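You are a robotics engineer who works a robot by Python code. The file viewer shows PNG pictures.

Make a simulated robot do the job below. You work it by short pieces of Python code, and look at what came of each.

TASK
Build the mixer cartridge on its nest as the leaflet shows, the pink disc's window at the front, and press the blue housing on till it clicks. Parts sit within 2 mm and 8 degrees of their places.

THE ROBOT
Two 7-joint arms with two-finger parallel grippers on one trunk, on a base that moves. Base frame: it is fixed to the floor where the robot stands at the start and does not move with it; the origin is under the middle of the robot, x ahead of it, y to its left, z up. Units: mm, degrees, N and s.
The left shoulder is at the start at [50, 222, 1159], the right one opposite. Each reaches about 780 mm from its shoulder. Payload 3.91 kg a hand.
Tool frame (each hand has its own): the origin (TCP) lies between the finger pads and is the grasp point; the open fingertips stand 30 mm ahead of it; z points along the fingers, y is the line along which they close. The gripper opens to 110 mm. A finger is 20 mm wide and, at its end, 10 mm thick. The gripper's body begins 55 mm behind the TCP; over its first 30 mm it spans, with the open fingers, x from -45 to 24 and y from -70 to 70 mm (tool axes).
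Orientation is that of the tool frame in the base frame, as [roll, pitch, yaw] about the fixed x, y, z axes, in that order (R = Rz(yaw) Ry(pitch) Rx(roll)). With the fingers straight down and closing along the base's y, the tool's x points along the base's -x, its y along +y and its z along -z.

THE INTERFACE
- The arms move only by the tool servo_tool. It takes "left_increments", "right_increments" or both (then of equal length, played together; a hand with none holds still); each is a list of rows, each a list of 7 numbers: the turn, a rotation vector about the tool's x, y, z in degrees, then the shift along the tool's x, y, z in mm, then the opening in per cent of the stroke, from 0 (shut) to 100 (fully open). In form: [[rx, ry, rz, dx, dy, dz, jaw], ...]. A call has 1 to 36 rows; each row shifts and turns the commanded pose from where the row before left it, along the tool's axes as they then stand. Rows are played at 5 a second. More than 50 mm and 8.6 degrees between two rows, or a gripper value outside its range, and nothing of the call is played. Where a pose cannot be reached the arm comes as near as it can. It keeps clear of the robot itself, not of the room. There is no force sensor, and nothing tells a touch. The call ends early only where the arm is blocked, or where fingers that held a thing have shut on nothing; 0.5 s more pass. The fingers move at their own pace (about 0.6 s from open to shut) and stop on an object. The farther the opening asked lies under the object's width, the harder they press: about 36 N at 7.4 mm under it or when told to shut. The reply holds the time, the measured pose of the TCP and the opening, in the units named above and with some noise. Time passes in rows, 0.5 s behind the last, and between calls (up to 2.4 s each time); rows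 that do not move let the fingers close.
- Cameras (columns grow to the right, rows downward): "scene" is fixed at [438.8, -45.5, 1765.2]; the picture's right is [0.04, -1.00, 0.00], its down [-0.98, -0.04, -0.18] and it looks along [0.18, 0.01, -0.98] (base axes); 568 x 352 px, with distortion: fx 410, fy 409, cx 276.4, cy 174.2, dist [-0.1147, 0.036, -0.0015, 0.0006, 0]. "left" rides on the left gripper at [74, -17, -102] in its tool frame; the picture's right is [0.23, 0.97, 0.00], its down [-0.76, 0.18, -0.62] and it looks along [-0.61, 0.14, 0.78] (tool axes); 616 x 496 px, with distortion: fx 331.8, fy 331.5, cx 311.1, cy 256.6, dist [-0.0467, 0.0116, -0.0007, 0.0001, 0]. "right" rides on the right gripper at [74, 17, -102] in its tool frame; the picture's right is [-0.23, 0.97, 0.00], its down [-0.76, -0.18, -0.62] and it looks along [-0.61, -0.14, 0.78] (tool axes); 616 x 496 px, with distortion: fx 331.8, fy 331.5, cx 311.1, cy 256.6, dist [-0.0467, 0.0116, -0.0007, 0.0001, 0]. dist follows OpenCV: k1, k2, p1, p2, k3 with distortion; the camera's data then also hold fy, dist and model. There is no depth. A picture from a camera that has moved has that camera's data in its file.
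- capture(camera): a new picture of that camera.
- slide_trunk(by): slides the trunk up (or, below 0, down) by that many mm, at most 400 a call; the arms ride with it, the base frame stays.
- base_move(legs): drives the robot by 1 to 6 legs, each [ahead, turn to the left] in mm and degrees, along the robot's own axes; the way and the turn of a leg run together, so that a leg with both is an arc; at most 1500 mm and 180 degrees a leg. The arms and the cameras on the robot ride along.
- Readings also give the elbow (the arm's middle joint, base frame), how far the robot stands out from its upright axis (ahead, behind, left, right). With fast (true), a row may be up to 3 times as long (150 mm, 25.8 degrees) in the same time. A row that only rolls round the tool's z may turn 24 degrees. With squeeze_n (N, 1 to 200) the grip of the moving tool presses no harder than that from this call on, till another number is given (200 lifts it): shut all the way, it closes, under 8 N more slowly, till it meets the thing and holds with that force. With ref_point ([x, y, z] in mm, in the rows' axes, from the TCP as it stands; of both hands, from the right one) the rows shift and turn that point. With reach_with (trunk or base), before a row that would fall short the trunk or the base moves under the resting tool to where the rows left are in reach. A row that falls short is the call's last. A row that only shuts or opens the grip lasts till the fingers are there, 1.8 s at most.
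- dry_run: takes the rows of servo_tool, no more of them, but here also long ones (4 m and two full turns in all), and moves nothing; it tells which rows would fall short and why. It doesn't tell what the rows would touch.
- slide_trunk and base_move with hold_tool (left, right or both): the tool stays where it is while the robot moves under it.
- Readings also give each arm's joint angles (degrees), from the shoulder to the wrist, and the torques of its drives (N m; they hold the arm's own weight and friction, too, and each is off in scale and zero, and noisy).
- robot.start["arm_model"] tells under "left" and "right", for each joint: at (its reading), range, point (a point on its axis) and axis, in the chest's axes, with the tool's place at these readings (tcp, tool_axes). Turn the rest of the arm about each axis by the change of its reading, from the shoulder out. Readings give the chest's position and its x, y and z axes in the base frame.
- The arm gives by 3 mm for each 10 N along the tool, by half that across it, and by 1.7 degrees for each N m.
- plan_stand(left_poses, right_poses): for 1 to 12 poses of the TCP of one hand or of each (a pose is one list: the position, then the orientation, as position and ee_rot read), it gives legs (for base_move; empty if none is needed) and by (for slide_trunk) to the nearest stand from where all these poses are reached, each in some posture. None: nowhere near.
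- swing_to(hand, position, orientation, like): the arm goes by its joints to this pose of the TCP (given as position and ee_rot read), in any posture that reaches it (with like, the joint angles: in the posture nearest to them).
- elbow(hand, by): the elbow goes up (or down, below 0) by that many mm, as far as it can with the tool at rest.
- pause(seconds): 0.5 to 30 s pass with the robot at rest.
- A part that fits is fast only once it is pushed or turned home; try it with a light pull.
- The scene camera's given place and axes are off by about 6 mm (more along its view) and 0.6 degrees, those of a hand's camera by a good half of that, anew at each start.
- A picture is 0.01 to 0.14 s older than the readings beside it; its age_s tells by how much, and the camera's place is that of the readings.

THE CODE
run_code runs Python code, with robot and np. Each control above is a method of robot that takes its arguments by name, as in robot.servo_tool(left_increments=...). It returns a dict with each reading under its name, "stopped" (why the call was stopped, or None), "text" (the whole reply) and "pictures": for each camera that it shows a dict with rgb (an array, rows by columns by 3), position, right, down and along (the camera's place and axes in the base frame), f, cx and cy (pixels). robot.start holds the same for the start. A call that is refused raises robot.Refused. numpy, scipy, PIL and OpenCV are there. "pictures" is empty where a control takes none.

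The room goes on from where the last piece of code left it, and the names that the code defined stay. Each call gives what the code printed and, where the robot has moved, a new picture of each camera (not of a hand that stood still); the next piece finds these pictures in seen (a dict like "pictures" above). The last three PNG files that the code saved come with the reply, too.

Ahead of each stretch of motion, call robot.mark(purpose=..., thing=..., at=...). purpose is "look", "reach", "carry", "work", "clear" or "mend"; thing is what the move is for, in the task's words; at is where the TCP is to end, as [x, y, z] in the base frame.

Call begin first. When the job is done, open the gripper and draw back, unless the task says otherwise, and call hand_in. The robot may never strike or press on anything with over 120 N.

Request:
begin()

```text
The code runs in /workdir/runs/start0.
time_s: 0.0
left_position: [379.6, 137.8, 1077.1]
left_ee_rot: [-180.0, 0.0, -179.9]
left_grip_width: 109.6
left_joint angles: [112.2, 41.3, -94.7, 112.9, -70.8, 92.7, -108.6]
left_joint torques: [9.93, -0.4, 5.83, -0.52, -0.07, -0.11, -0.06]
left_elbow: [271.0, 403.1, 1247.7]
right_position: [348.0, -204.6, 1097.7]
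right_ee_rot: [180.0, 0.0, -180.0]
right_grip_width: 110.0
right_joint angles: [87.2, 51.6, -59.3, 120.8, -76.0, 115.2, -108.2]
right_joint torques: [10.09, -0.57, 4.69, -0.59, -0.01, 0.01, 0.06]
right_elbow: [250.1, -443.8, 1160.9]
trunk travel left (down, up): [-401.0, 81.0]
robot x, y, heading: [-1.9, -3.3, -0.0]
stands out: [425.0, 293.0, 464.0, 514.0]
chest position: [0.9, 0.7, 1158.5]
chest axes: [[1.0, 0.0, 0.0], [0.0, 1.0, 0.0], [0.0, 0.0, 1.0]]
at 0 s; pictures: scene, right, left
```

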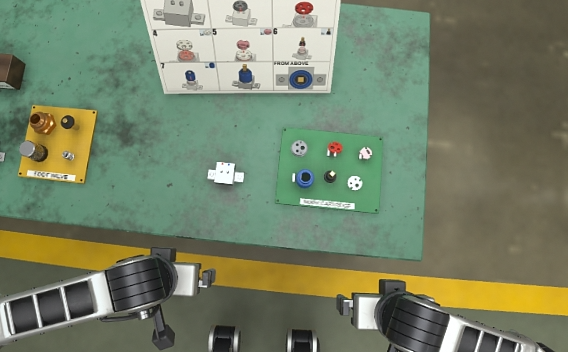

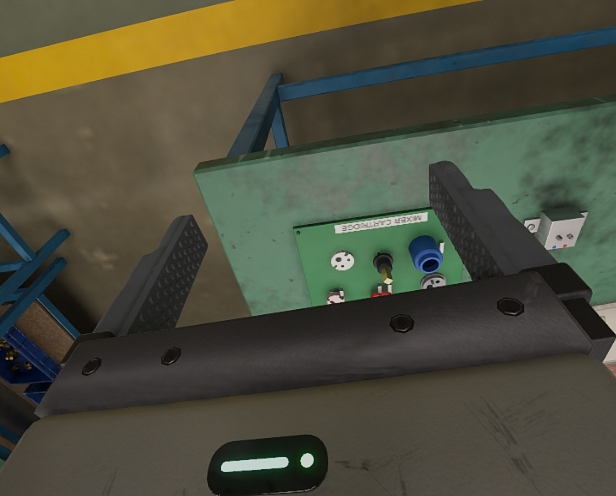

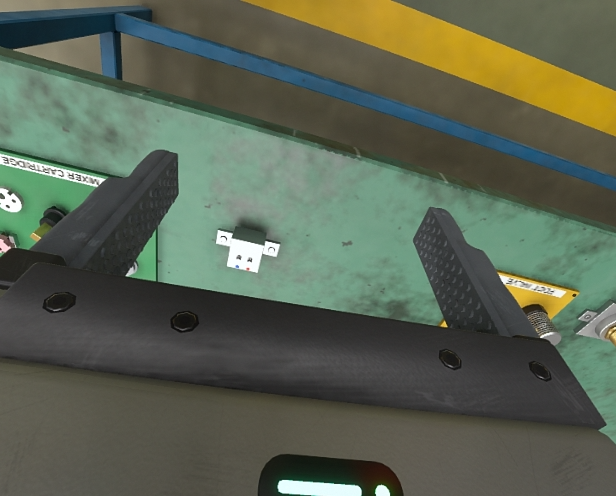

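```python
from PIL import Image
import cv2
print(robot.start.keys())
print(robot.start['text'])
print(robot.start['arm_model'])
S=robot.start['pictures']
for k,v in S.items(): print(k,{a:b for a,b in v.items() if a!='rgb'})
def crop(p,box,s,name):
    im=p['rgb'] if isinstance(p,dict) else p
    x0,y0,x1,y1=box
    c=cv2.resize(np.ascontiguousarray(im[y0:y1,x0:x1]).astype(np.uint8),None,fx=s,fy=s,interpolation=cv2.INTER_CUBIC)
    Image.fromarray(c).save(name)
crop(S['scene'],(135,0,350,100),6,'a.png')
crop(S['scene'],(195,115,395,220),6,'b.png')
crop(S['right'],(280,190,616,320),4,'c.png')
```

```text
dict_keys(['stopped', 'text', 'time_s', 'left_position', 'left_ee_rot', 'left_grip_width', 'left_joint angles', 'left_joint torques', 'left_elbow', 'right_position', 'right_ee_rot', 'right_grip_width', 'right_joint angles', 'right_joint torques', 'right_elbow', 'trunk travel left (down, up)', 'robot x, y, heading', 'stands out', 'chest position', 'chest axes', 'pictures', 'arm_model'])
time_s: 0.0
left_position: [379.6, 137.8, 1077.1]
left_ee_rot: [-180.0, 0.0, -179.9]
left_grip_width: 109.6
left_joint angles: [112.2, 41.3, -94.7, 112.9, -70.8, 92.7, -108.6]
left_joint torques: [9.93, -0.4, 5.83, -0.52, -0.07, -0.11, -0.06]
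left_elbow: [271.0, 403.1, 1247.7]
right_position: [348.0, -204.6, 1097.7]
right_ee_rot: [180.0, 0.0, -180.0]
right_grip_width: 110.0
right_joint angles: [87.2, 51.6, -59.3, 120.8, -76.0, 115.2, -108.2]
right_joint torques: [10.09, -0.57, 4.69, -0.59, -0.01, 0.01, 0.06]
right_elbow: [250.1, -443.8, 1160.9]
trunk travel left (down, up): [-401.0, 81.0]
robot x, y, heading: [-1.9, -3.3, -0.0]
stands out: [425.0, 293.0, 464.0, 514.0]
chest position: [0.9, 0.7, 1158.5]
chest axes: [[1.0, 0.0, 0.0], [0.0, 1.0, 0.0], [0.0, 0.0, 1.0]]
{'left': {'at': [112.22, 41.29, -94.73, 112.86, -70.8, 92.75, -108.56], 'range': [[-66.0, 170.0], [-23.0, 147.0], [-147.0, 147.0], [2.0, 144.0], [-164.0, 164.0], [-115.0, 115.0], [-172.0, 172.0]], 'point': [[50.0, 157.8, 0.0], [50.0, 222.2, 0.0], [112.1, 281.2, 25.4], [269.8, 403.6, 88.0], [317.0, 322.8, 99.1], [379.6, 137.4, 108.5], [379.6, 137.4, 53.5]], 'axis': [[0.0, -1.0, 0.0], [-0.3782, 0.0, 0.9257], [-0.6956, -0.6598, -0.2842], [0.3265, 0.062, -0.9431], [-0.3194, 0.9464, -0.0484], [0.9475, 0.3198, 0.0004], [-0.0005, 0.0003, 1.0]], 'slides': [False, False, False, False, False, False, False], 'tcp': [379.7, 137.4, -81.5], 'tool_axes': [[-1.0, -0.0016, -0.0005], [-0.0016, 1.0, -0.0003], [0.0005, -0.0003, -1.0]]}, 'right': {'at': [87.21, 51.6, -59.27, 120.79, -76.03, 115.16, -108.15], 'range': [[-66.0, 170.0], [-23.0, 147.0], [-147.0, 147.0], [2.0, 144.0], [-164.0, 164.0], [-115.0, 115.0], [-172.0, 172.0]], 'point': [[50.0, -157.8, 0.0], [50.0, -222.2, 0.0], [105.4, -292.2, -2.7], [248.6, -444.8, 0.6], [292.4, -373.5, 44.2], [347.5, -205.1, 127.6], [347.6, -205.1, 72.6]], 'axis': [[0.0, -1.0, 0.0], [-0.0487, 0.0, -0.9988], [0.6205, -0.7836, -0.0302], [-0.3582, -0.3175, 0.878], [0.2817, 0.8598, 0.4258], [-0.9503, 0.3114, -0.0001], [0.0004, 0.0006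, -1.0]], 'slides': [False, False, False, False, False, False, False], 'tcp': [347.6, -205.0, -62.4], 'tool_axes': [[-1.0, -0.0001, -0.0004], [-0.0001, 1.0, 0.0006], [0.0004, 0.0006, -1.0]]}}
scene {'position': array([ 438.8,  -45.5, 1765.2]), 'right': array([ 0.0366, -0.9993,  0.    ]), 'down': array([-0.9839, -0.0361, -0.1752]), 'along': array([ 0.1751,  0.0064, -0.9845]), 'f': 410.0, 'cx': 276.4, 'cy': 174.2, 'fy': 409.0, 'dist': array([-0.1147,  0.036 , -0.0015,  0.0006,  0.    ]), 'model': 'radial', 'age_s': 0.054}
right {'position': array([ 274.5, -188.6, 1198.9]), 'right': array([2.273e-01, 9.739e-01, 9.000e-04]), 'down': array([ 0.7612, -0.1783,  0.6235]), 'along': array([ 0.6073, -0.141 , -0.7818]), 'f': 331.8, 'cx': 311.1, 'cy': 256.6, 'fy': 331.5, 'dist': array([-0.0467,  0.0116, -0.0007,  0.0001,  0.    ]), 'model': 'radial', 'age_s': 0.037}
left {'position': array([ 306.3,  121.7, 1179.8]), 'right': array([-2.287e-01,  9.735e-01,  8.000e-04]), 'down': array([0.7618, 0.1785, 0.6227]), 'along': array([ 0.6061,  0.143 , -0.7824]), 'f': 331.8, 'cx': 311.1, 'cy': 256.6, 'fy': 331.5, 'dist': array([-0.0467,  0.0116, -0.0007,  0.0001,  0.    ]), 'model': 'radial', 'age_s': 0.047}
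at 0 s; pictures: a.png, b.png, c.png
```

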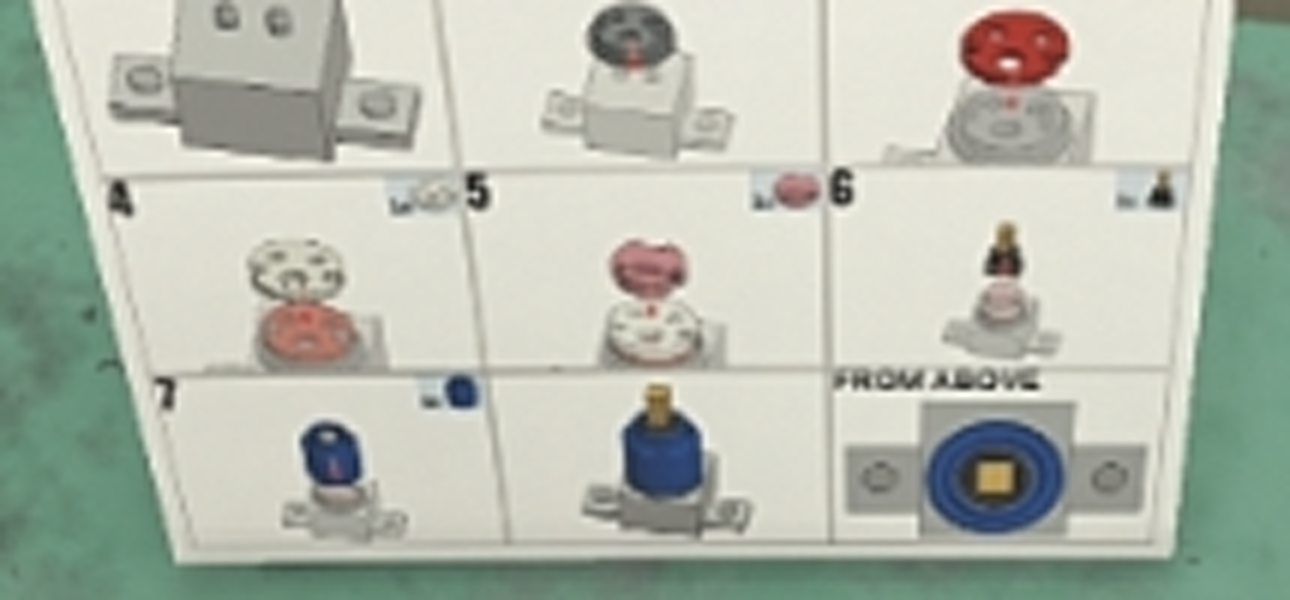

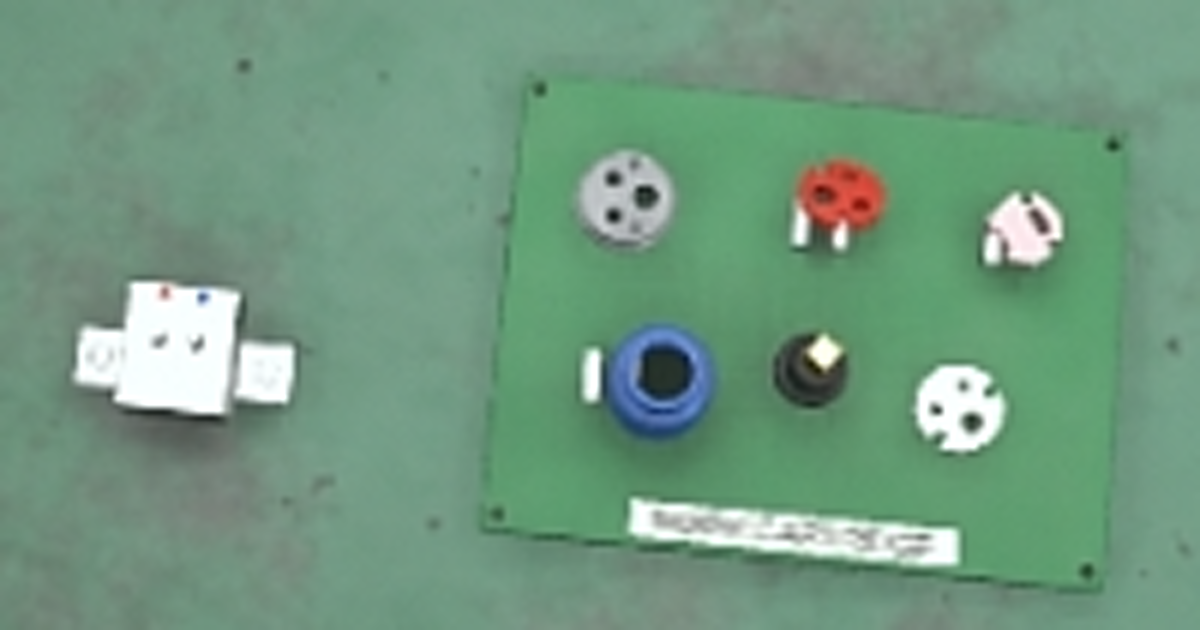

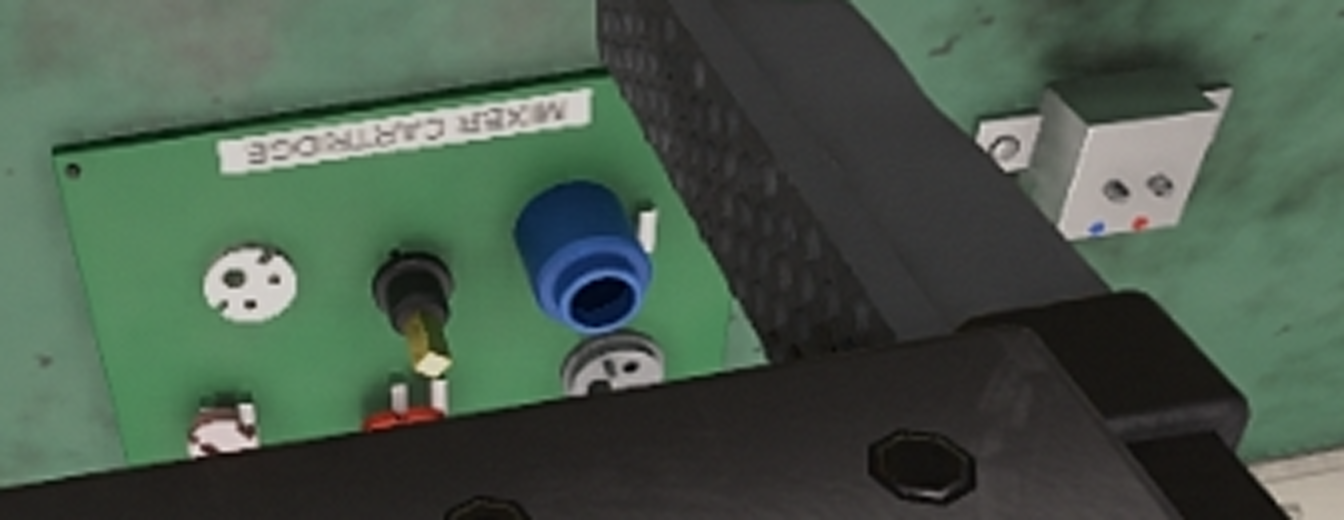

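```python
from scipy.spatial.transform import Rotation as Rot
from scipy.optimize import least_squares
def Kof(p): return np.array([[p['f'],0,p['cx']],[0,p.get('fy',p['f']),p['cy']],[0,0,1.]])
def Rc(p):
    M=np.array([p['right'],p['down'],p['along']],float).T
    u,s,vt=np.linalg.svd(M); return u@vt
def ray(p,uv):
    n=cv2.undistortPointsIter(np.array(uv,float).reshape(-1,1,2),Kof(p),np.array(p['dist'],float),None,None,(3,50,1e-9)).reshape(-1,2)
    d=np.c_[n,np.ones(len(n))]@Rc(p).T
    d/=np.linalg.norm(d,axis=1)[:,None]
    return d if np.ndim(uv)>1 else d[0]
def proj(p,X):
    X2=np.atleast_2d(np.array(X,float))
    c=(X2-np.array(p['position']))@Rc(p)
    uv=cv2.projectPoints(c.reshape(-1,1,3),np.zeros(3),np.zeros(3),Kof(p),np.array(p['dist'],float))[0].reshape(-1,2)
    return uv if np.ndim(X)>1 else uv[0]
def onz(p,uv,z):
    d=ray(p,uv); o=np.array(p['position'])
    if d.ndim==1: return o+d*(z-o[2])/d[2]
    return o+d*((z-o[2])/d[:,2])[:,None]
def tri(obs):
    A=np.zeros((3,3));b=np.zeros(3)
    for p,uv in obs:
        d=ray(p,uv);M=np.eye(3)-np.outer(d,d);A+=M;b+=M@np.array(p['position'])
    X=np.linalg.solve(A,b)
    return X,[np.round(proj(p,X)-uv,1) for p,uv in obs]
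def avg(cam,n=8):
    ps=[robot.capture(camera=cam)['pictures'][cam] for i in range(n)]
    p=dict(ps[-1]); p['rgb']=np.mean([q['rgb'].astype(float) for q in ps],0)
    for k in ['position','right','down','along']: p[k]=np.mean([q[k] for q in ps],0)
    return p
r=robot.capture(camera='scene'); print(r['text']); print(r.keys())
sc0=avg('scene',16); r0=avg('right',8); l0=avg('left',8)
print(robot.capture(camera='scene')['text'])
def crop(p,box,s,name,gamma=1.0,grid=False):
    im=p['rgb'] if isinstance(p,dict) else p
    x0,y0,x1,y1=box
    c=cv2.resize(np.ascontiguousarray(im[y0:y1,x0:x1]).astype(np.float32),None,fx=s,fy=s,interpolation=cv2.INTER_CUBIC)
    c=(255*(np.clip(c,0,255)/255)**gamma).astype(np.uint8)
    if name: Image.fromarray(c).save(name)
    return c
crop(sc0,(135,0,350,100),6,'a.png')
crop(sc0,(275,125,385,215),10,'b.png',1.3)
crop(l0,(200,200,300,290),8,'c.png',1.3)
```

```text
taken
dict_keys(['stopped', 'text', 'taken', 'pictures'])
taken
at 0 s; pictures: a.png, b.png, c.png
```

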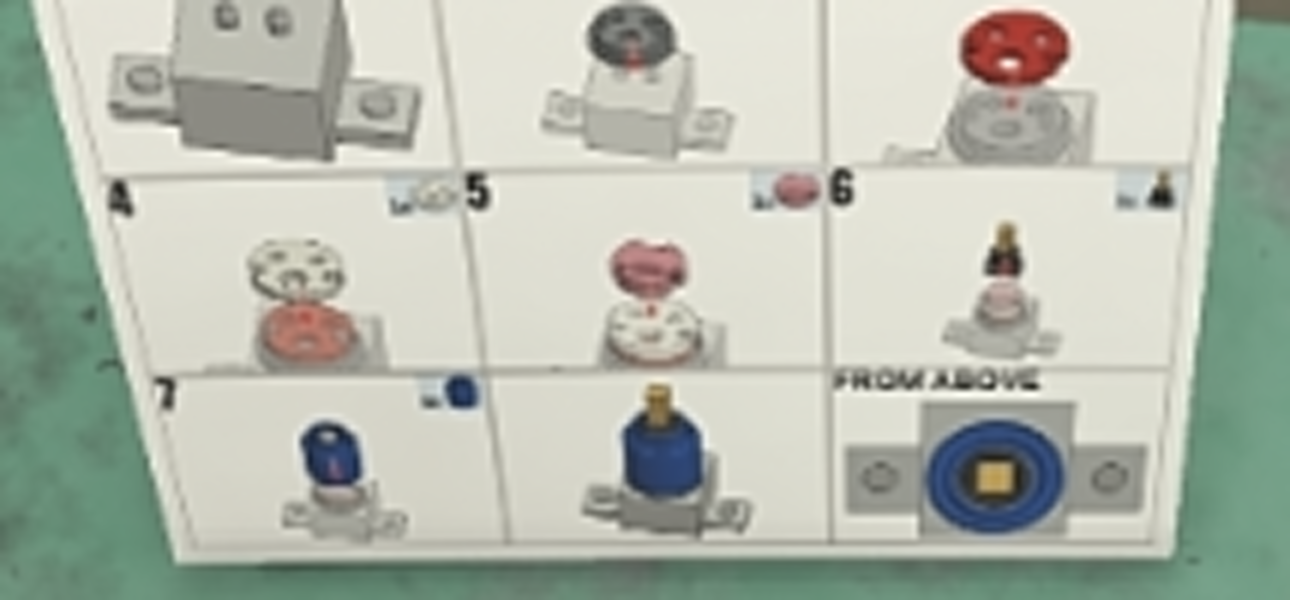

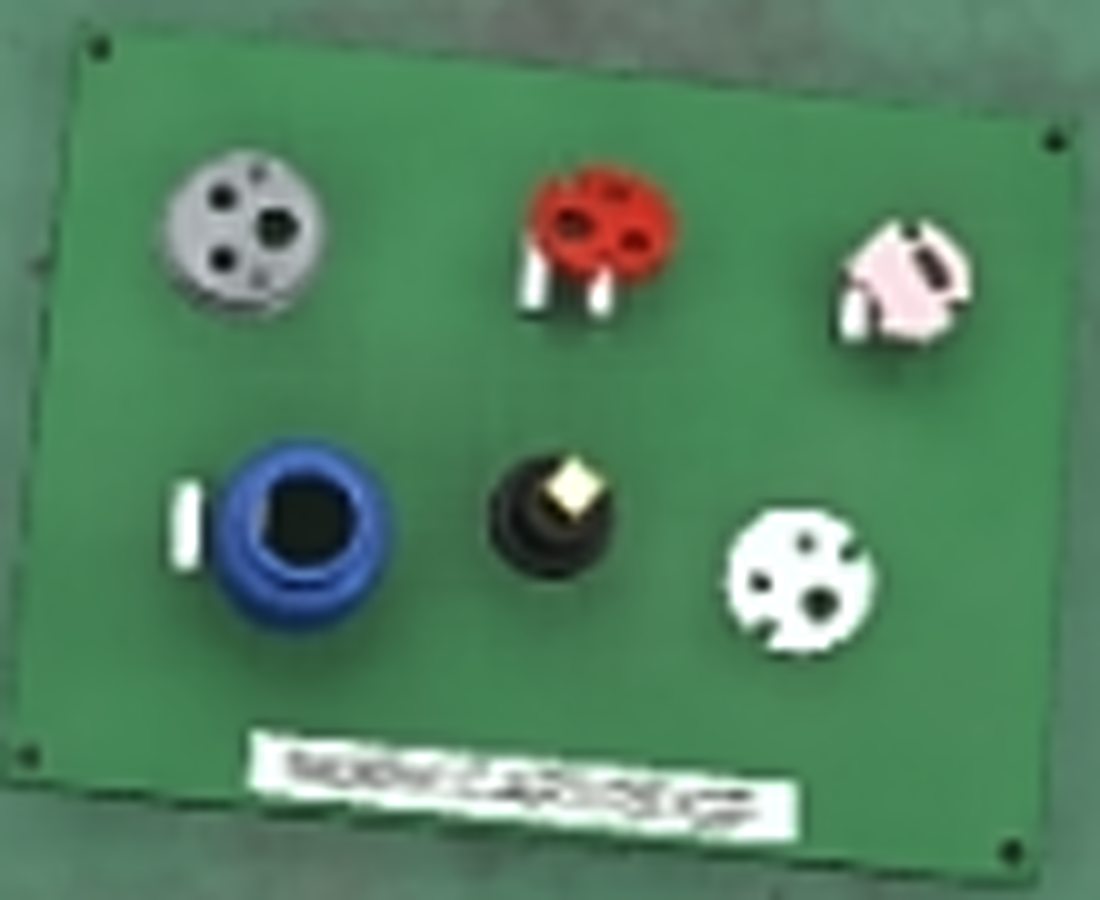

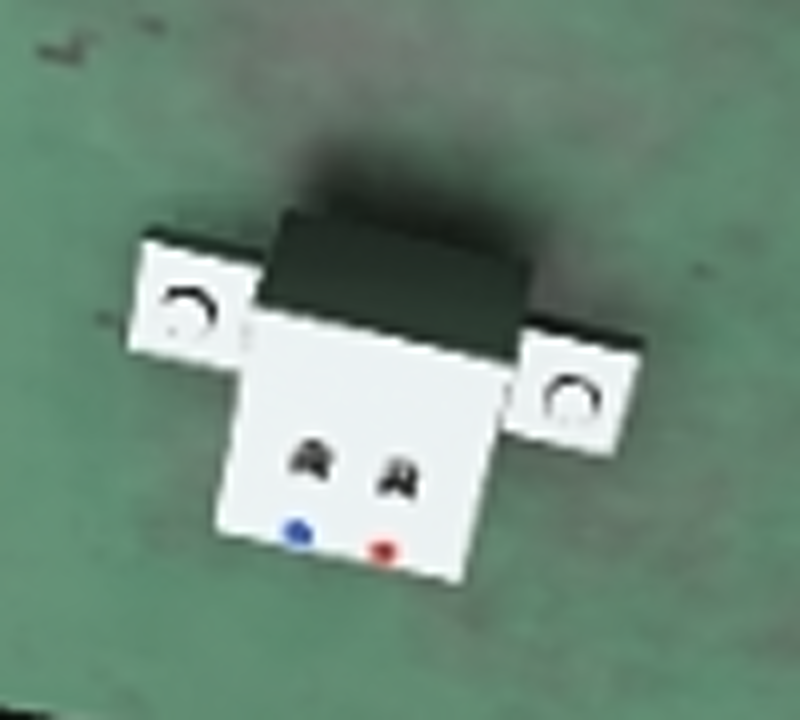

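```python
def P(box,s,u,v): return np.array([box[0]+(u+.5)/s-.5, box[1]+(v+.5)/s-.5])
bs=(195,115);bl=(200,200);br=(280,190);bt=(275,125)
print('red dot',tri([(sc0,P(bs,6,165,292)),(l0,P(bl,8,384,551)),(r0,P(br,4,1140,223))]))
print('blue dot',tri([(sc0,P(bs,6,203,297)),(l0,P(bl,8,298,532)),(r0,P(br,4,1097,229))]))
print('corner',tri([(sc0,P(bs,6,228,414)),(l0,P(bl,8,253,305)),(r0,P(br,4,1088,127))]))
print('tray screw',tri([(sc0,P(bt,10,1011,852)),(r0,P(br,4,73,171))]))
print('white',tri([(sc0,P(bt,10,800,580)),(r0,P(br,4,250,285))]))
print('stem top',tri([(sc0,P(bt,10,575,487)),(r0,P(br,4,433,363))]))
print('blue top',tri([(sc0,P(bt,10,308,520)),(r0,P(br,4,600,298))]))
for n,uv in dict(grey=(245,228),red=(602,222),pink=(910,280)).items(): print(n,onz(sc0,P(bt,10,*uv),830))
for uv in [(164,93),(330,92),(422,260),(0,216),(429,13)]: print(uv,onz(sc0,uv,815))
```

```text
red dot (array([626.04641303,  98.40470184, 824.54161635]), [array([-4. ,  0.5]), array([-4.4,  1. ]), array([-3.7, -0.7])])
blue dot (array([624.82280243,  83.20966112, 824.84304787]), [array([-4. ,  0.4]), array([-4.4,  1. ]), array([-3.6, -0.8])])
corner (array([578.90381302,  71.26131374, 823.18701619]), [array([-4.1,  0.5]), array([-4.6,  1.2]), array([-4.1, -0.8])])
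tray screw (array([ 532.06017302, -271.62747435,  807.55662861]), [array([-1.8,  0.1]), array([-2.6,  1.1])])
white (array([ 593.58097646, -219.2636791 ,  814.24443239]), [array([-2. ,  0.4]), array([-2.9,  1.4])])
stem top (array([ 604.95677689, -159.87470959,  860.50461876]), [array([-2. ,  0.6]), array([-3. ,  1.6])])
blue top (array([ 595.93955431, -100.5457625 ,  852.6668804 ]), [array([-2. ,  0.9]), array([-3.2,  2. ])])
grey [671.13496747 -90.15348728 830.        ]
red [ 675.76125307 -174.06368007  830.        ]
pink [ 664.52090084 -246.97391419  830.        ]
(164, 93) [801.71812269 245.97938853 815.        ]
(330, 92) [ 817.93433004 -163.30747669  815.        ]
(422, 260) [ 417.9861399  -383.07856703  815.        ]
(0, 216) [478.87179426 629.21124023 815.        ]
(429, 13) [1051.23245904 -422.5612292   815.        ]
at 0 s; pictures: none, as the robot has not moved
```

```python
np.set_printoptions(precision=2,suppress=True,linewidth=160)
AM=robot.start['arm_model']
def fk(hand,q):
    m=AM[hand];R=np.eye(3);t=np.zeros(3);pts=[]
    for i in range(7):
        a=np.array(m['axis'][i]);a=a/np.linalg.norm(a);p=np.array(m['point'][i])
        pts.append(R@p+t)
        Ri=Rot.from_rotvec(a*np.radians(q[i]-m['at'][i])).as_matrix()
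        t=t+R@(p-Ri@p);R=R@Ri
    return R@np.array(m['tcp'])+t, R@np.array(m['tool_axes']).T, pts
def RE(e): return Rot.from_euler('xyz',e,degrees=True).as_matrix()
def ER(R): return Rot.from_matrix(R).as_euler('xyz',degrees=True)
def Rz(a): return Rot.from_euler('z',a,degrees=True).as_matrix()
def Ry(a): return Rot.from_euler('y',a,degrees=True).as_matrix()
def Rx(a): return Rot.from_euler('x',a,degrees=True).as_matrix()
R0=np.diag([-1.,1,-1])
def RD(yaw=0,pitch=0): return Rz(yaw)@Ry(-pitch)@R0   # pitch>0: fingers swing ahead
def ik(hand,p,R,chest,q0):
    m=AM[hand];lo=np.array(m['range'])[:,0]+2;hi=np.array(m['range'])[:,1]-2
    q0=np.clip(q0,lo+.1,hi-.1)
    def f(q):
        pp,RR,_=fk(hand,q)
        return np.r_[pp+chest-p,300*Rot.from_matrix(RR@R.T).as_rotvec(),0.02*(q-q0)]
    s=least_squares(f,q0,bounds=(lo,hi))
    return s.x,np.linalg.norm(s.fun[:6]),fk(hand,s.x)[2][3]+chest
qr=np.array(robot.start['right_joint angles']);ql=np.array(robot.start['left_joint angles'])
for ch in [(180,0,1158),(180,0,1080),(220,0,1100)]:
  print(ch)
  for p in [(600,90,860),(600,90,980),(675,-174,840),(593,-219,840)]:
    for y in [-90,0,90]:
        q,e,el=ik('right',np.array(p),RD(y),np.array(ch),qr);print(p,y,q.round(0),round(e,1),el.round(0))
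print(robot.plan_stand(right_poses=[[600,90,860,180,0,180],[600,90,980,180,0,180],[680,-90,835,180,0,180],[680,-250,835,180,0,180],[590,-220,835,180,0,180]]))
print(robot.dry_run(right_increments=[[0,0,20,-50,0,0,100]]))
print(onz(sc0,(224,326),100),onz(sc0,(224,326),300))
```

```text
(180, 0, 1158)
(600, 90, 860) -90 [  66.   -4.  -80.   73. -116.   93.  -16.] 0.0 [ 502. -181. 1041.]
(600, 90, 860) 0 [  72.   -3.  -87.   72. -109.   88. -104.] 0.0 [ 511. -184. 1066.]
(600, 90, 860) 90 [  96.   -6. -119.   88.  -90.   60. -170.] 59.6 [ 523. -174. 1182.]
(600, 90, 980) -90 [  81.   -4.  -76.   77. -102.  102.  -12.] 0.0 [ 523. -183. 1116.]
(600, 90, 980) 0 [  84.   -3.  -80.   77.  -98.   99. -101.] 0.0 [ 525. -186. 1130.]
(600, 90, 980) 90 [  96.    0.  -95.   92.  -90.   84. -170.] 67.0 [ 526. -203. 1188.]
(675, -174, 840) -90 [  63.   33.  -73.   83. -112.   88.  -43.] 0.0 [ 464. -370. 1046.]
(675, -174, 840) 0 [  68.   34.  -81.   83. -107.   84. -132.] 0.0 [ 469. -374. 1065.]
(675, -174, 840) 90 [ 107.   21. -145.  106. -108.   39. -170.] 106.3 [ 504. -319. 1226.]
(593, -219, 840) -90 [  56.   50.  -71.  106. -113.   88.  -37.] 0.0 [ 404. -437. 1047.]
(593, -219, 840) 0 [  62.   51.  -80.  106. -110.   84. -126.] 0.0 [ 412. -441. 1067.]
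(593, -219, 840) 90 [ 108.   32. -145.  119. -114.   46. -170.] 81.8 [ 481. -370. 1223.]
(180, 0, 1080)
(600, 90, 860) -90 [  75.   -4.  -77.   76. -108.   99.  -13.] 0.0 [ 517. -184. 1009.]
(600, 90, 860) 0 [  79.   -3.  -83.   76. -102.   95. -102.] 0.0 [ 522. -187. 1029.]
(600, 90, 860) 90 [  97.   -1. -104.   92.  -90.   75. -170.] 64.2 [ 526. -197. 1112.]
(600, 90, 980) -90 [ 92.  -5. -75.  74. -92. 105. -12.] 0.0 [ 525. -179. 1096.]
(600, 90, 980) 0 [  93.   -5.  -75.   74.  -91.  104. -102.] 0.0 [ 525. -179. 1099.]
(600, 90, 980) 90 [  94.   -1.  -78.   90.  -90.  101. -170.] 71.7 [ 526. -199. 1106.]
(675, -174, 840) -90 [  71.   35.  -71.   88. -106.   96.  -41.] 0.0 [ 472. -378. 1003.]
(675, -174, 840) 0 [  75.   36.  -77.   88. -102.   93. -130.] 0.0 [ 475. -381. 1018.]
(675, -174, 840) 90 [ 119.   21. -145.  114. -102.   41. -170.] 122.1 [ 484. -320. 1203.]
(593, -219, 840) -90 [  65.   52.  -69.  111. -104.   96.  -35.] 0.0 [ 414. -444. 1003.]
(593, -219, 840) 0 [  69.   52.  -74.  111. -102.   94. -124.] 0.0 [ 416. -447. 1016.]
(593, -219, 840) 90 [ 121.   32. -145.  127. -105.   49. -170.] 98.8 [ 460. -370. 1201.]
(220, 0, 1100)
(600, 90, 860) -90 [  70.   -2.  -77.   86. -112.  101.   -6.] 0.0 [ 550. -190. 1002.]
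(600, 90, 860) 0 [  76.   -1.  -84.   86. -105.   95.  -94.] 0.0 [ 559. -195. 1030.]
(600, 90, 860) 90 [  95.   -2. -105.   94.  -90.   75. -170.] 38.7 [ 566. -193. 1121.]
(600, 90, 980) -90 [ 89.  -3. -75.  85. -93. 105.  -3.] 0.0 [ 566. -188. 1098.]
(600, 90, 980) 0 [ 90.  -3. -76.  85. -92. 104. -93.] 0.0 [ 566. -189. 1102.]
(600, 90, 980) 90 [  92.   -1.  -79.   94.  -90.  101. -170.] 43.3 [ 567. -197. 1114.]
(675, -174, 840) -90 [  66.   40.  -71.   98. -108.   96.  -35.] 0.0 [ 493. -397. 1007.]
(675, -174, 840) 0 [  71.   41.  -77.   98. -104.   92. -124.] 0.0 [ 497. -401. 1026.]
(675, -174, 840) 90 [ 118.   23. -145.  117. -102.   42. -170.] 98.5 [ 524. -327. 1215.]
(593, -219, 840) -90 [  60.   56.  -69.  119. -106.   94.  -30.] 0.0 [ 432. -458. 1016.]
(593, -219, 840) 0 [  66.   57.  -76.  119. -105.   91. -119.] 0.0 [ 435. -461. 1031.]
(593, -219, 840) 90 [ 119.   35. -145.  131. -107.   50. -170.] 76.8 [ 498. -381. 1207.]
{'stopped': None, 'text': 'legs: [[75.0, 0.0], [0.0, 30.0]]\nby: -100.0', 'legs': [[75.0, 0.0], [0.0, 30.0]], 'by': -100.0, 'pictures': {}}
{'stopped': None, 'text': 'every row is in reach', 'every row is in reach': '', 'pictures': {}}
[118.6  149.43 100.  ] [157.06 126.02 300.  ]
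at 0 s; pictures: scene
```

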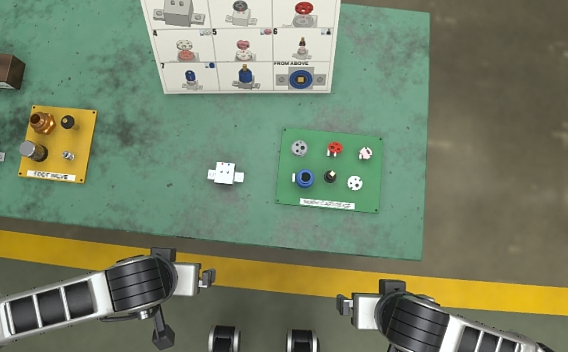

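```python
robot.mark(purpose='reach',thing='mixer cartridge parts on the tray',at=[548,-205,1098])
st=robot.base_move(legs=[[200,0]])
print(st['text'])
```

```text
time_s: 6.0
left_position: [532.4, 138.7, 1077.0]
left_ee_rot: [-180.0, 0.0, -179.8]
left_grip_width: 109.6
left_joint angles: [112.2, 41.3, -94.7, 112.9, -70.8, 92.7, -108.6]
left_joint torques: [10.42, -0.27, 5.57, -0.61, -0.09, -0.09, -0.09]
left_elbow: [420.5, 407.5, 1247.3]
right_position: [500.3, -204.6, 1095.7]
right_ee_rot: [180.0, 0.0, -179.9]
right_grip_width: 110.0
right_joint angles: [87.2, 51.6, -59.3, 120.8, -76.0, 115.2, -108.2]
right_joint torques: [10.12, -0.59, 4.86, -0.62, 0.01, 0.03, 0.07]
right_elbow: [403.0, -443.5, 1159.1]
trunk travel left (down, up): [-401.0, 81.0]
robot x, y, heading: [155.9, -2.0, 0.1]
stands out: [425.0, 293.0, 464.0, 514.0]
chest position: [152.9, 1.1, 1158.7]
chest axes: [[1.0, 0.0015, 0.0], [-0.0015, 1.0, 0.0], [0.0, 0.0, 1.0]]
stopped in leg 1: the robot was blocked (the scanner: something stands in the base's way); the commanded pose is now the measured one
at 6 s; pictures: scene, right, left
```

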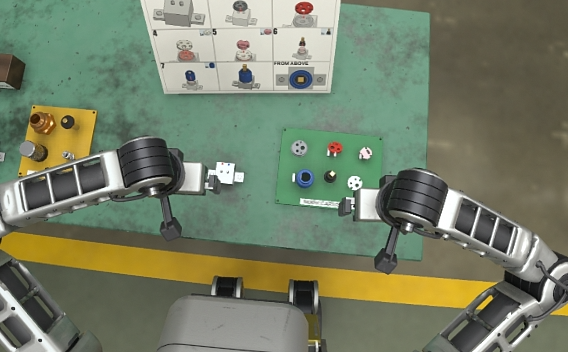

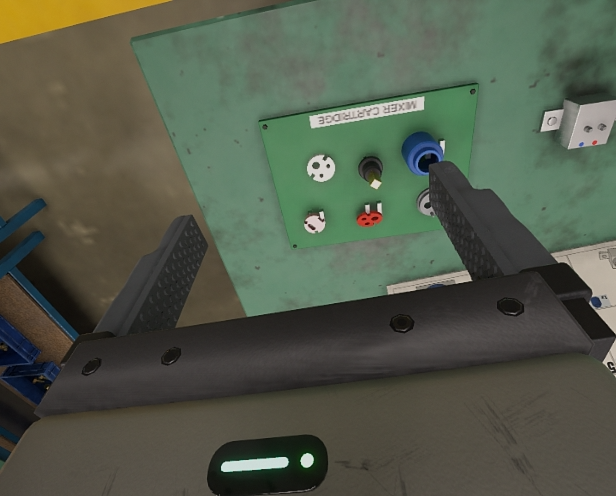

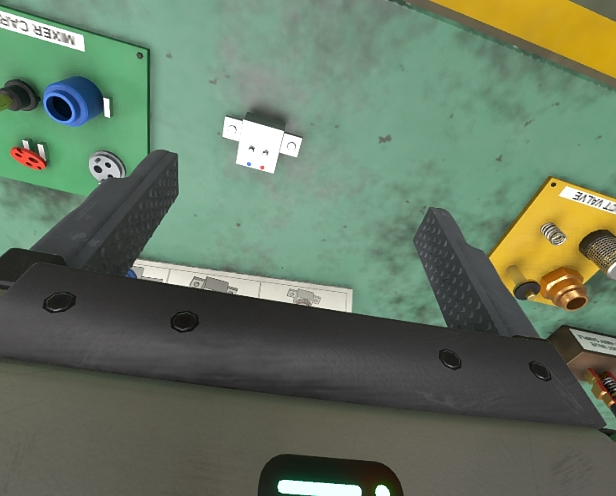

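```python
ps=[robot.capture(camera='right')['pictures']['right'] for i in range(10)]
for p in ps: print(p['position'],np.round(p['along'],4).tolist())
r1=avg('right',8);l1=avg('left',8);sc1=avg('scene',4)
crop(r1,(290,120,460,240),7,'a.png')
crop(l1,(0,60,150,190),7,'b.png')
crop(l1,(210,95,310,185),9,'c.png',1.5)
print(fk('right',st['right_joint angles'])[0]+st['chest position'])
```

```text
[ 428.6 -188.7 1197.9] [0.6079, -0.1409, -0.7814]
[ 428.6 -188.7 1197.9] [0.6079, -0.1409, -0.7814]
[ 428.6 -188.7 1197.9] [0.6079, -0.1409, -0.7814]
[ 428.6 -188.7 1197.9] [0.6079, -0.1409, -0.7814]
[ 428.6 -188.7 1197.9] [0.6079, -0.1409, -0.7814]
[ 428.6 -188.7 1197.9] [0.6079, -0.1409, -0.7814]
[ 428.6 -188.7 1197.9] [0.6079, -0.1409, -0.7814]
[ 428.6 -188.7 1197.9] [0.6079, -0.1409, -0.7814]
[ 428.6 -188.7 1197.9] [0.6079, -0.1409, -0.7814]
[ 428.6 -188.7 1197.9] [0.6079, -0.1409, -0.7814]
[ 500.3  -204.   1096.11]
at 6 s; pictures: a.png, b.png, c.png
```

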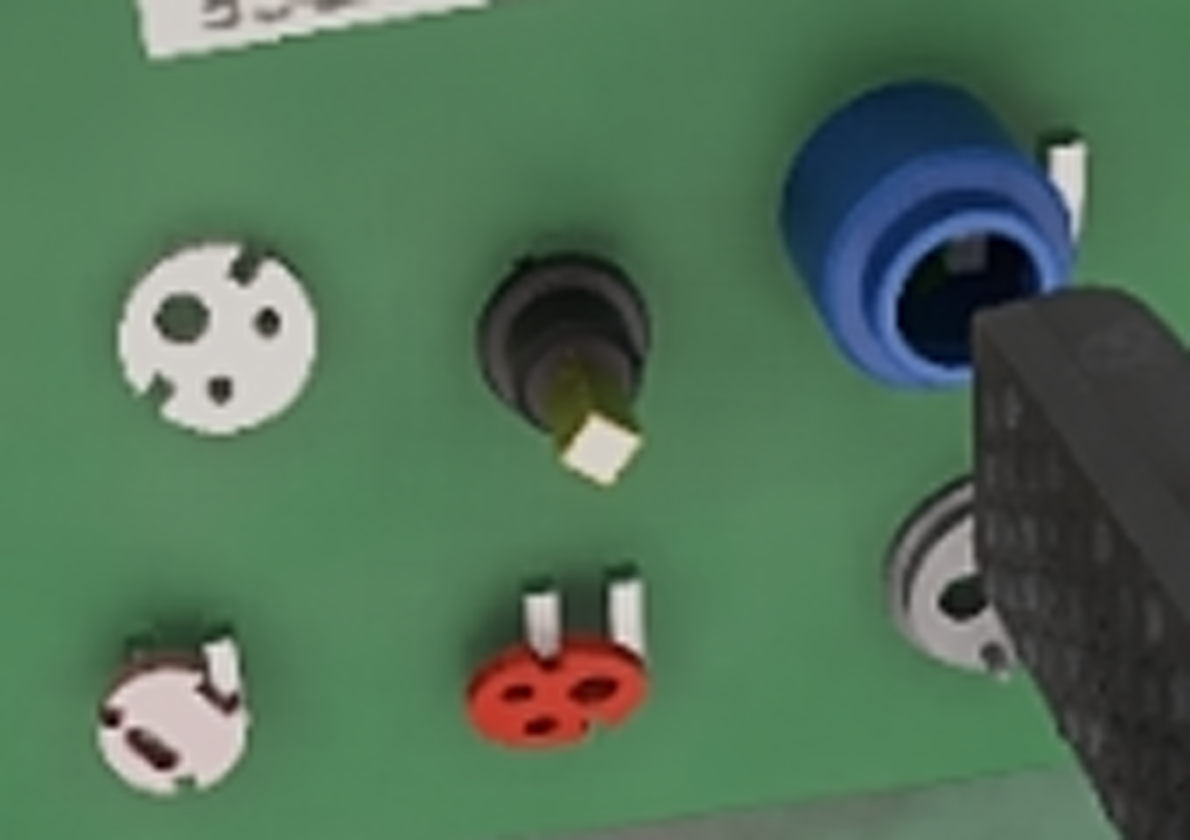

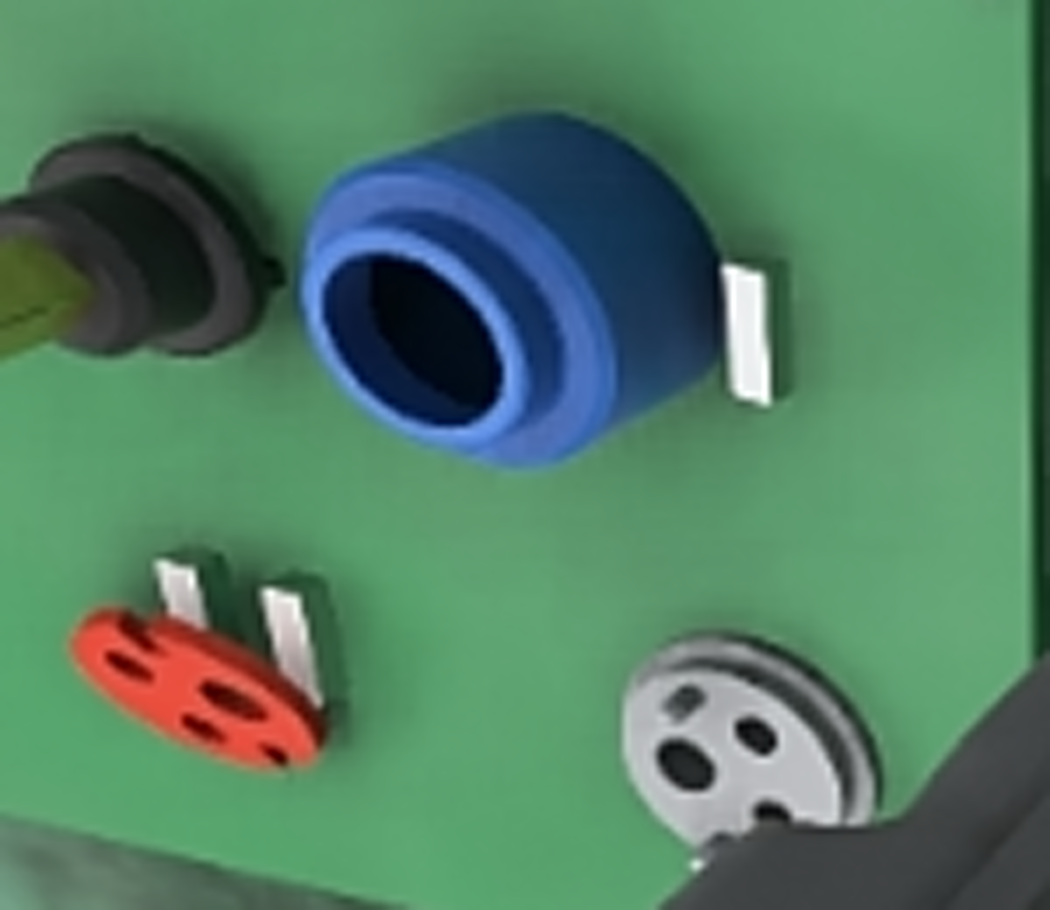

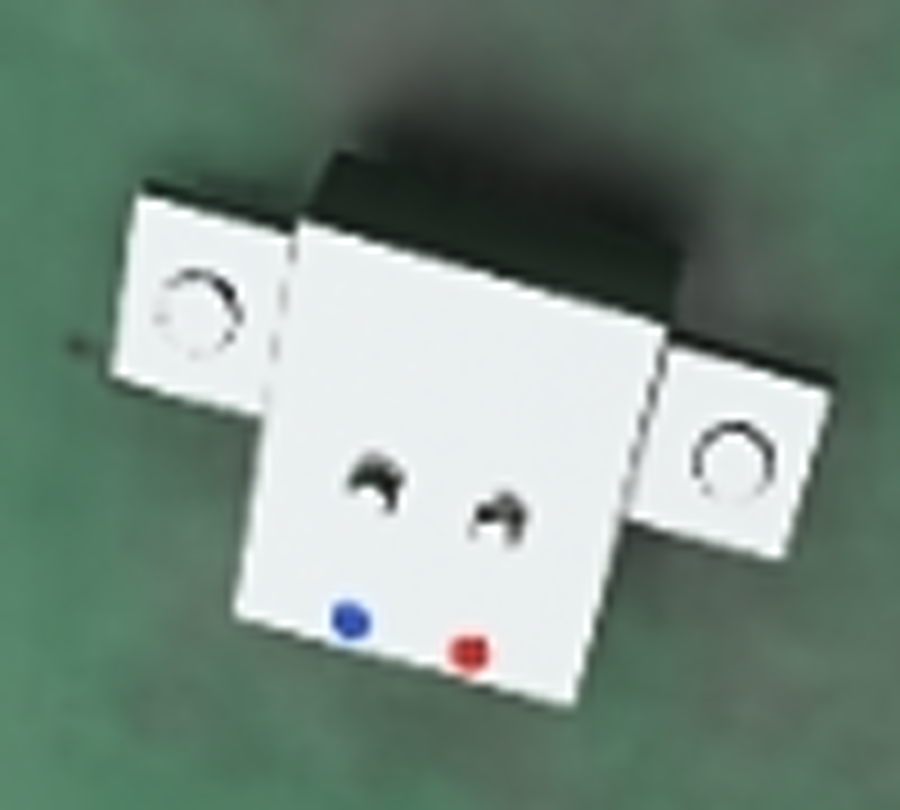

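```python
from scipy.spatial.transform import Slerp
CAMT={'left':np.array([74.,-17,-102]),'right':np.array([74.,17,-102])}
CAMR={h:RE(robot.start[h+'_ee_rot']).T@Rc(S[h]) for h in ['left','right']}
for h in CAMT: print(h,RE(robot.start[h+'_ee_rot']).T@(S[h]['position']-robot.start[h+'_position']),np.round(CAMR[h],4).tolist())
cmd={h:[np.array(st[h+'_position']),RE(st[h+'_ee_rot']),100.] for h in ['left','right']}
LOG=[]
def plan(hand,wps,v=32.,w=7.5,blend=True,nmin=2,wroll=18.):
    # wps: list of (p,R,jaw); smooth, eased path in rows
    p0,Rr,j0=cmd[hand]
    Ps=[p0]+[np.array(a[0],float) for a in wps];Rs=[Rr]+[a[1] for a in wps];Js=[j0]+[a[2] for a in wps]
    T=[0]
    for i in range(len(wps)):
        ang=np.degrees(Rot.from_matrix(Rs[i].T@Rs[i+1]).magnitude())
        vi=wps[i][3] if len(wps[i])>3 else v
        T.append(T[-1]+max(np.linalg.norm(Ps[i+1]-Ps[i])/vi,ang/w,1e-3))
    T=np.array(T);n=max(nmin,int(np.ceil(T[-1]+1.2)))
    wt=np.ones(n)
    if n>=3: wt[0]=.5;wt[-1]=.3
    s=np.clip(np.cumsum(wt)/wt.sum()*T[-1],0,T[-1])
    sl=Slerp(T,Rot.from_matrix(Rs));Pa=np.array(Ps)
    rows=[];pp,RR=p0,Rr
    for t in s:
        p=np.array([np.interp(t,T,Pa[:,k]) for k in range(3)]);R=sl(t).as_matrix()
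        rows.append([*np.degrees(Rot.from_matrix(RR.T@R).as_rotvec()),*(RR.T@(p-pp)),float(np.interp(t,T,Js))]);pp,RR=p,R
    return [[float(x) for x in r] for r in rows],[Ps[-1],Rs[-1],Js[-1]]
def show(hand):
    print(hand,'t',st['time_s'],'pos',st[hand+'_position'],'rot',st[hand+'_ee_rot'],'grip',st[hand+'_grip_width'],'| meas-cmd',np.array(st[hand+'_position'])-cmd[hand][0],np.degrees(Rot.from_matrix(RE(st[hand+'_ee_rot'])@cmd[hand][1].T).as_rotvec()),'stopped',st['stopped'])
    print('   q',st[hand+'_joint angles'],'tau',st[hand+'_joint torques'],'chest',st['chest position'])
def go(hand,wps,dry=False,sq=None,**k):
    global st
    rows,end=plan(hand,wps,**k)
    if dry:
        print(len(rows),robot.dry_run(**{hand+'_increments':rows[:36]})['text']);return
    for i in range(0,len(rows),36):
        kw={hand+'_increments':rows[i:i+36]}
        if sq: kw['squeeze_n']=sq
        st=robot.servo_tool(**kw)
        if st['stopped']: break
    cmd[hand]=end
    show(hand);LOG.append((hand,end,st))
    if st['stopped']:
        print(st['text']); cmd[hand]=[np.array(st[hand+'_position']),RE(st[hand+'_ee_rot']),end[2]]
    return st
def lookpose(hand,cam,tgt,uv,up=(0,0,1)):
    cam=np.array(cam,float);d=np.array(tgt)-cam;d/=np.linalg.norm(d)
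    c=np.array([(uv[0]-311)/332,(uv[1]-256.6)/332,1]);c/=np.linalg.norm(c)
    Rw=Rot.align_vectors([d,up],[c,[0,1,0]],weights=[1e4,1])[0].as_matrix()
    R=Rw@CAMR[hand].T
    return cam-R@CAMT[hand],R
p,R=lookpose('left',(610,70,1100),(910,42,975),(305,120));print(p,ER(R))
go('left',[(p,R,100)],dry=True)
robot.mark(purpose='look',thing='leaflet',at=p.round().tolist())
go('left',[(p,R,100)])
l2=avg('left',6)
Image.fromarray(crop(l2,(0,0,616,320),2.5,None)[::-1,::-1]).save('a.png')
```

```text
left [  73.33  -15.97 -102.7 ] [[0.227, -0.7621, -0.6063], [0.9739, 0.1771, 0.142], [-0.0008, -0.6227, 0.7824]]
right [  73.5   16.  -101.2] [[-0.2273, -0.7612, -0.6073], [0.9738, -0.1783, -0.141], [-0.0009, -0.6235, 0.7818]]
[ 736.7    60.16 1095.51] [164.21  49.49 155.24]
9 every row is in reach
left t 8.2 pos [737.4, 60.0, 1097.7] rot [164.2, 49.4, 155.2] grip 109.6 | meas-cmd [ 0.7  -0.16  2.19] [ 0.04  0.08 -0.04] stopped None
   q [108.1, 25.3, -102.3, 96.6, -124.4, 66.3, -114.9] tau [12.64, 0.74, 5.72, -0.17, -0.85, -0.22, -0.05] chest [152.9, 1.1, 1158.4]
at 8 s; pictures: scene, left, a.png
```

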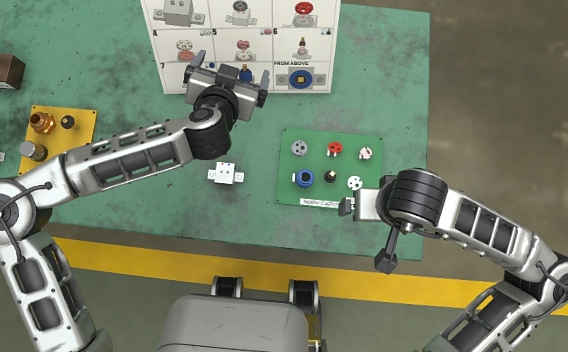

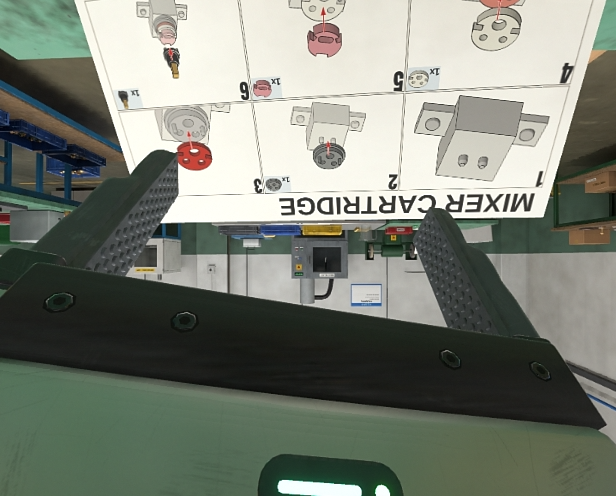

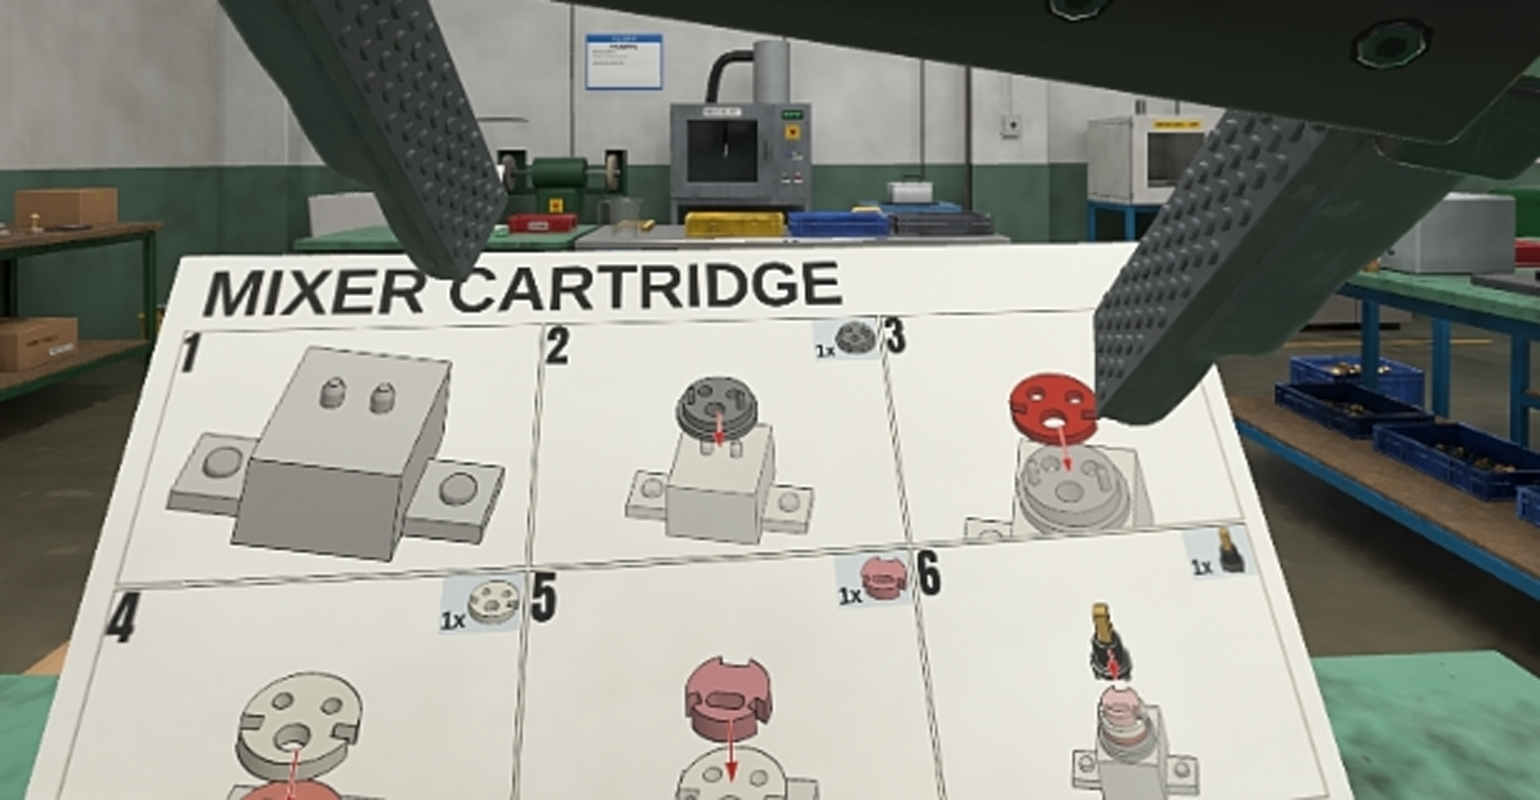

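```python
def mont(items,name,flip=True,gamma=1.):
    cs=[crop(p,b,s,None,gamma) for p,b,s in items]
    if flip: cs=[c[::-1,::-1] for c in cs]
    H=max(c.shape[0] for c in cs)
    Image.fromarray(np.hstack([np.pad(c,((0,H-c.shape[0]),(0,0),(0,0))) for c in cs])).save(name)
mont([(l2,(300,100,355,175),10),(l2,(155,100,220,175),10)],'a.png')
mont([(l2,(465,0,530,60),10),(l2,(295,0,355,65),10)],'b.png')
mont([(l2,(145,0,195,85),11),(l2,(112,85,140,112),14),(l2,(248,72,276,100),14)],'c.png',gamma=.7)
print(l2['position'],st['pictures']['left']['position'] if st['pictures'] else None)
```

```text
[ 612.4   70.2 1100.3] None
at 8 s; pictures: a.png, b.png, c.png
```

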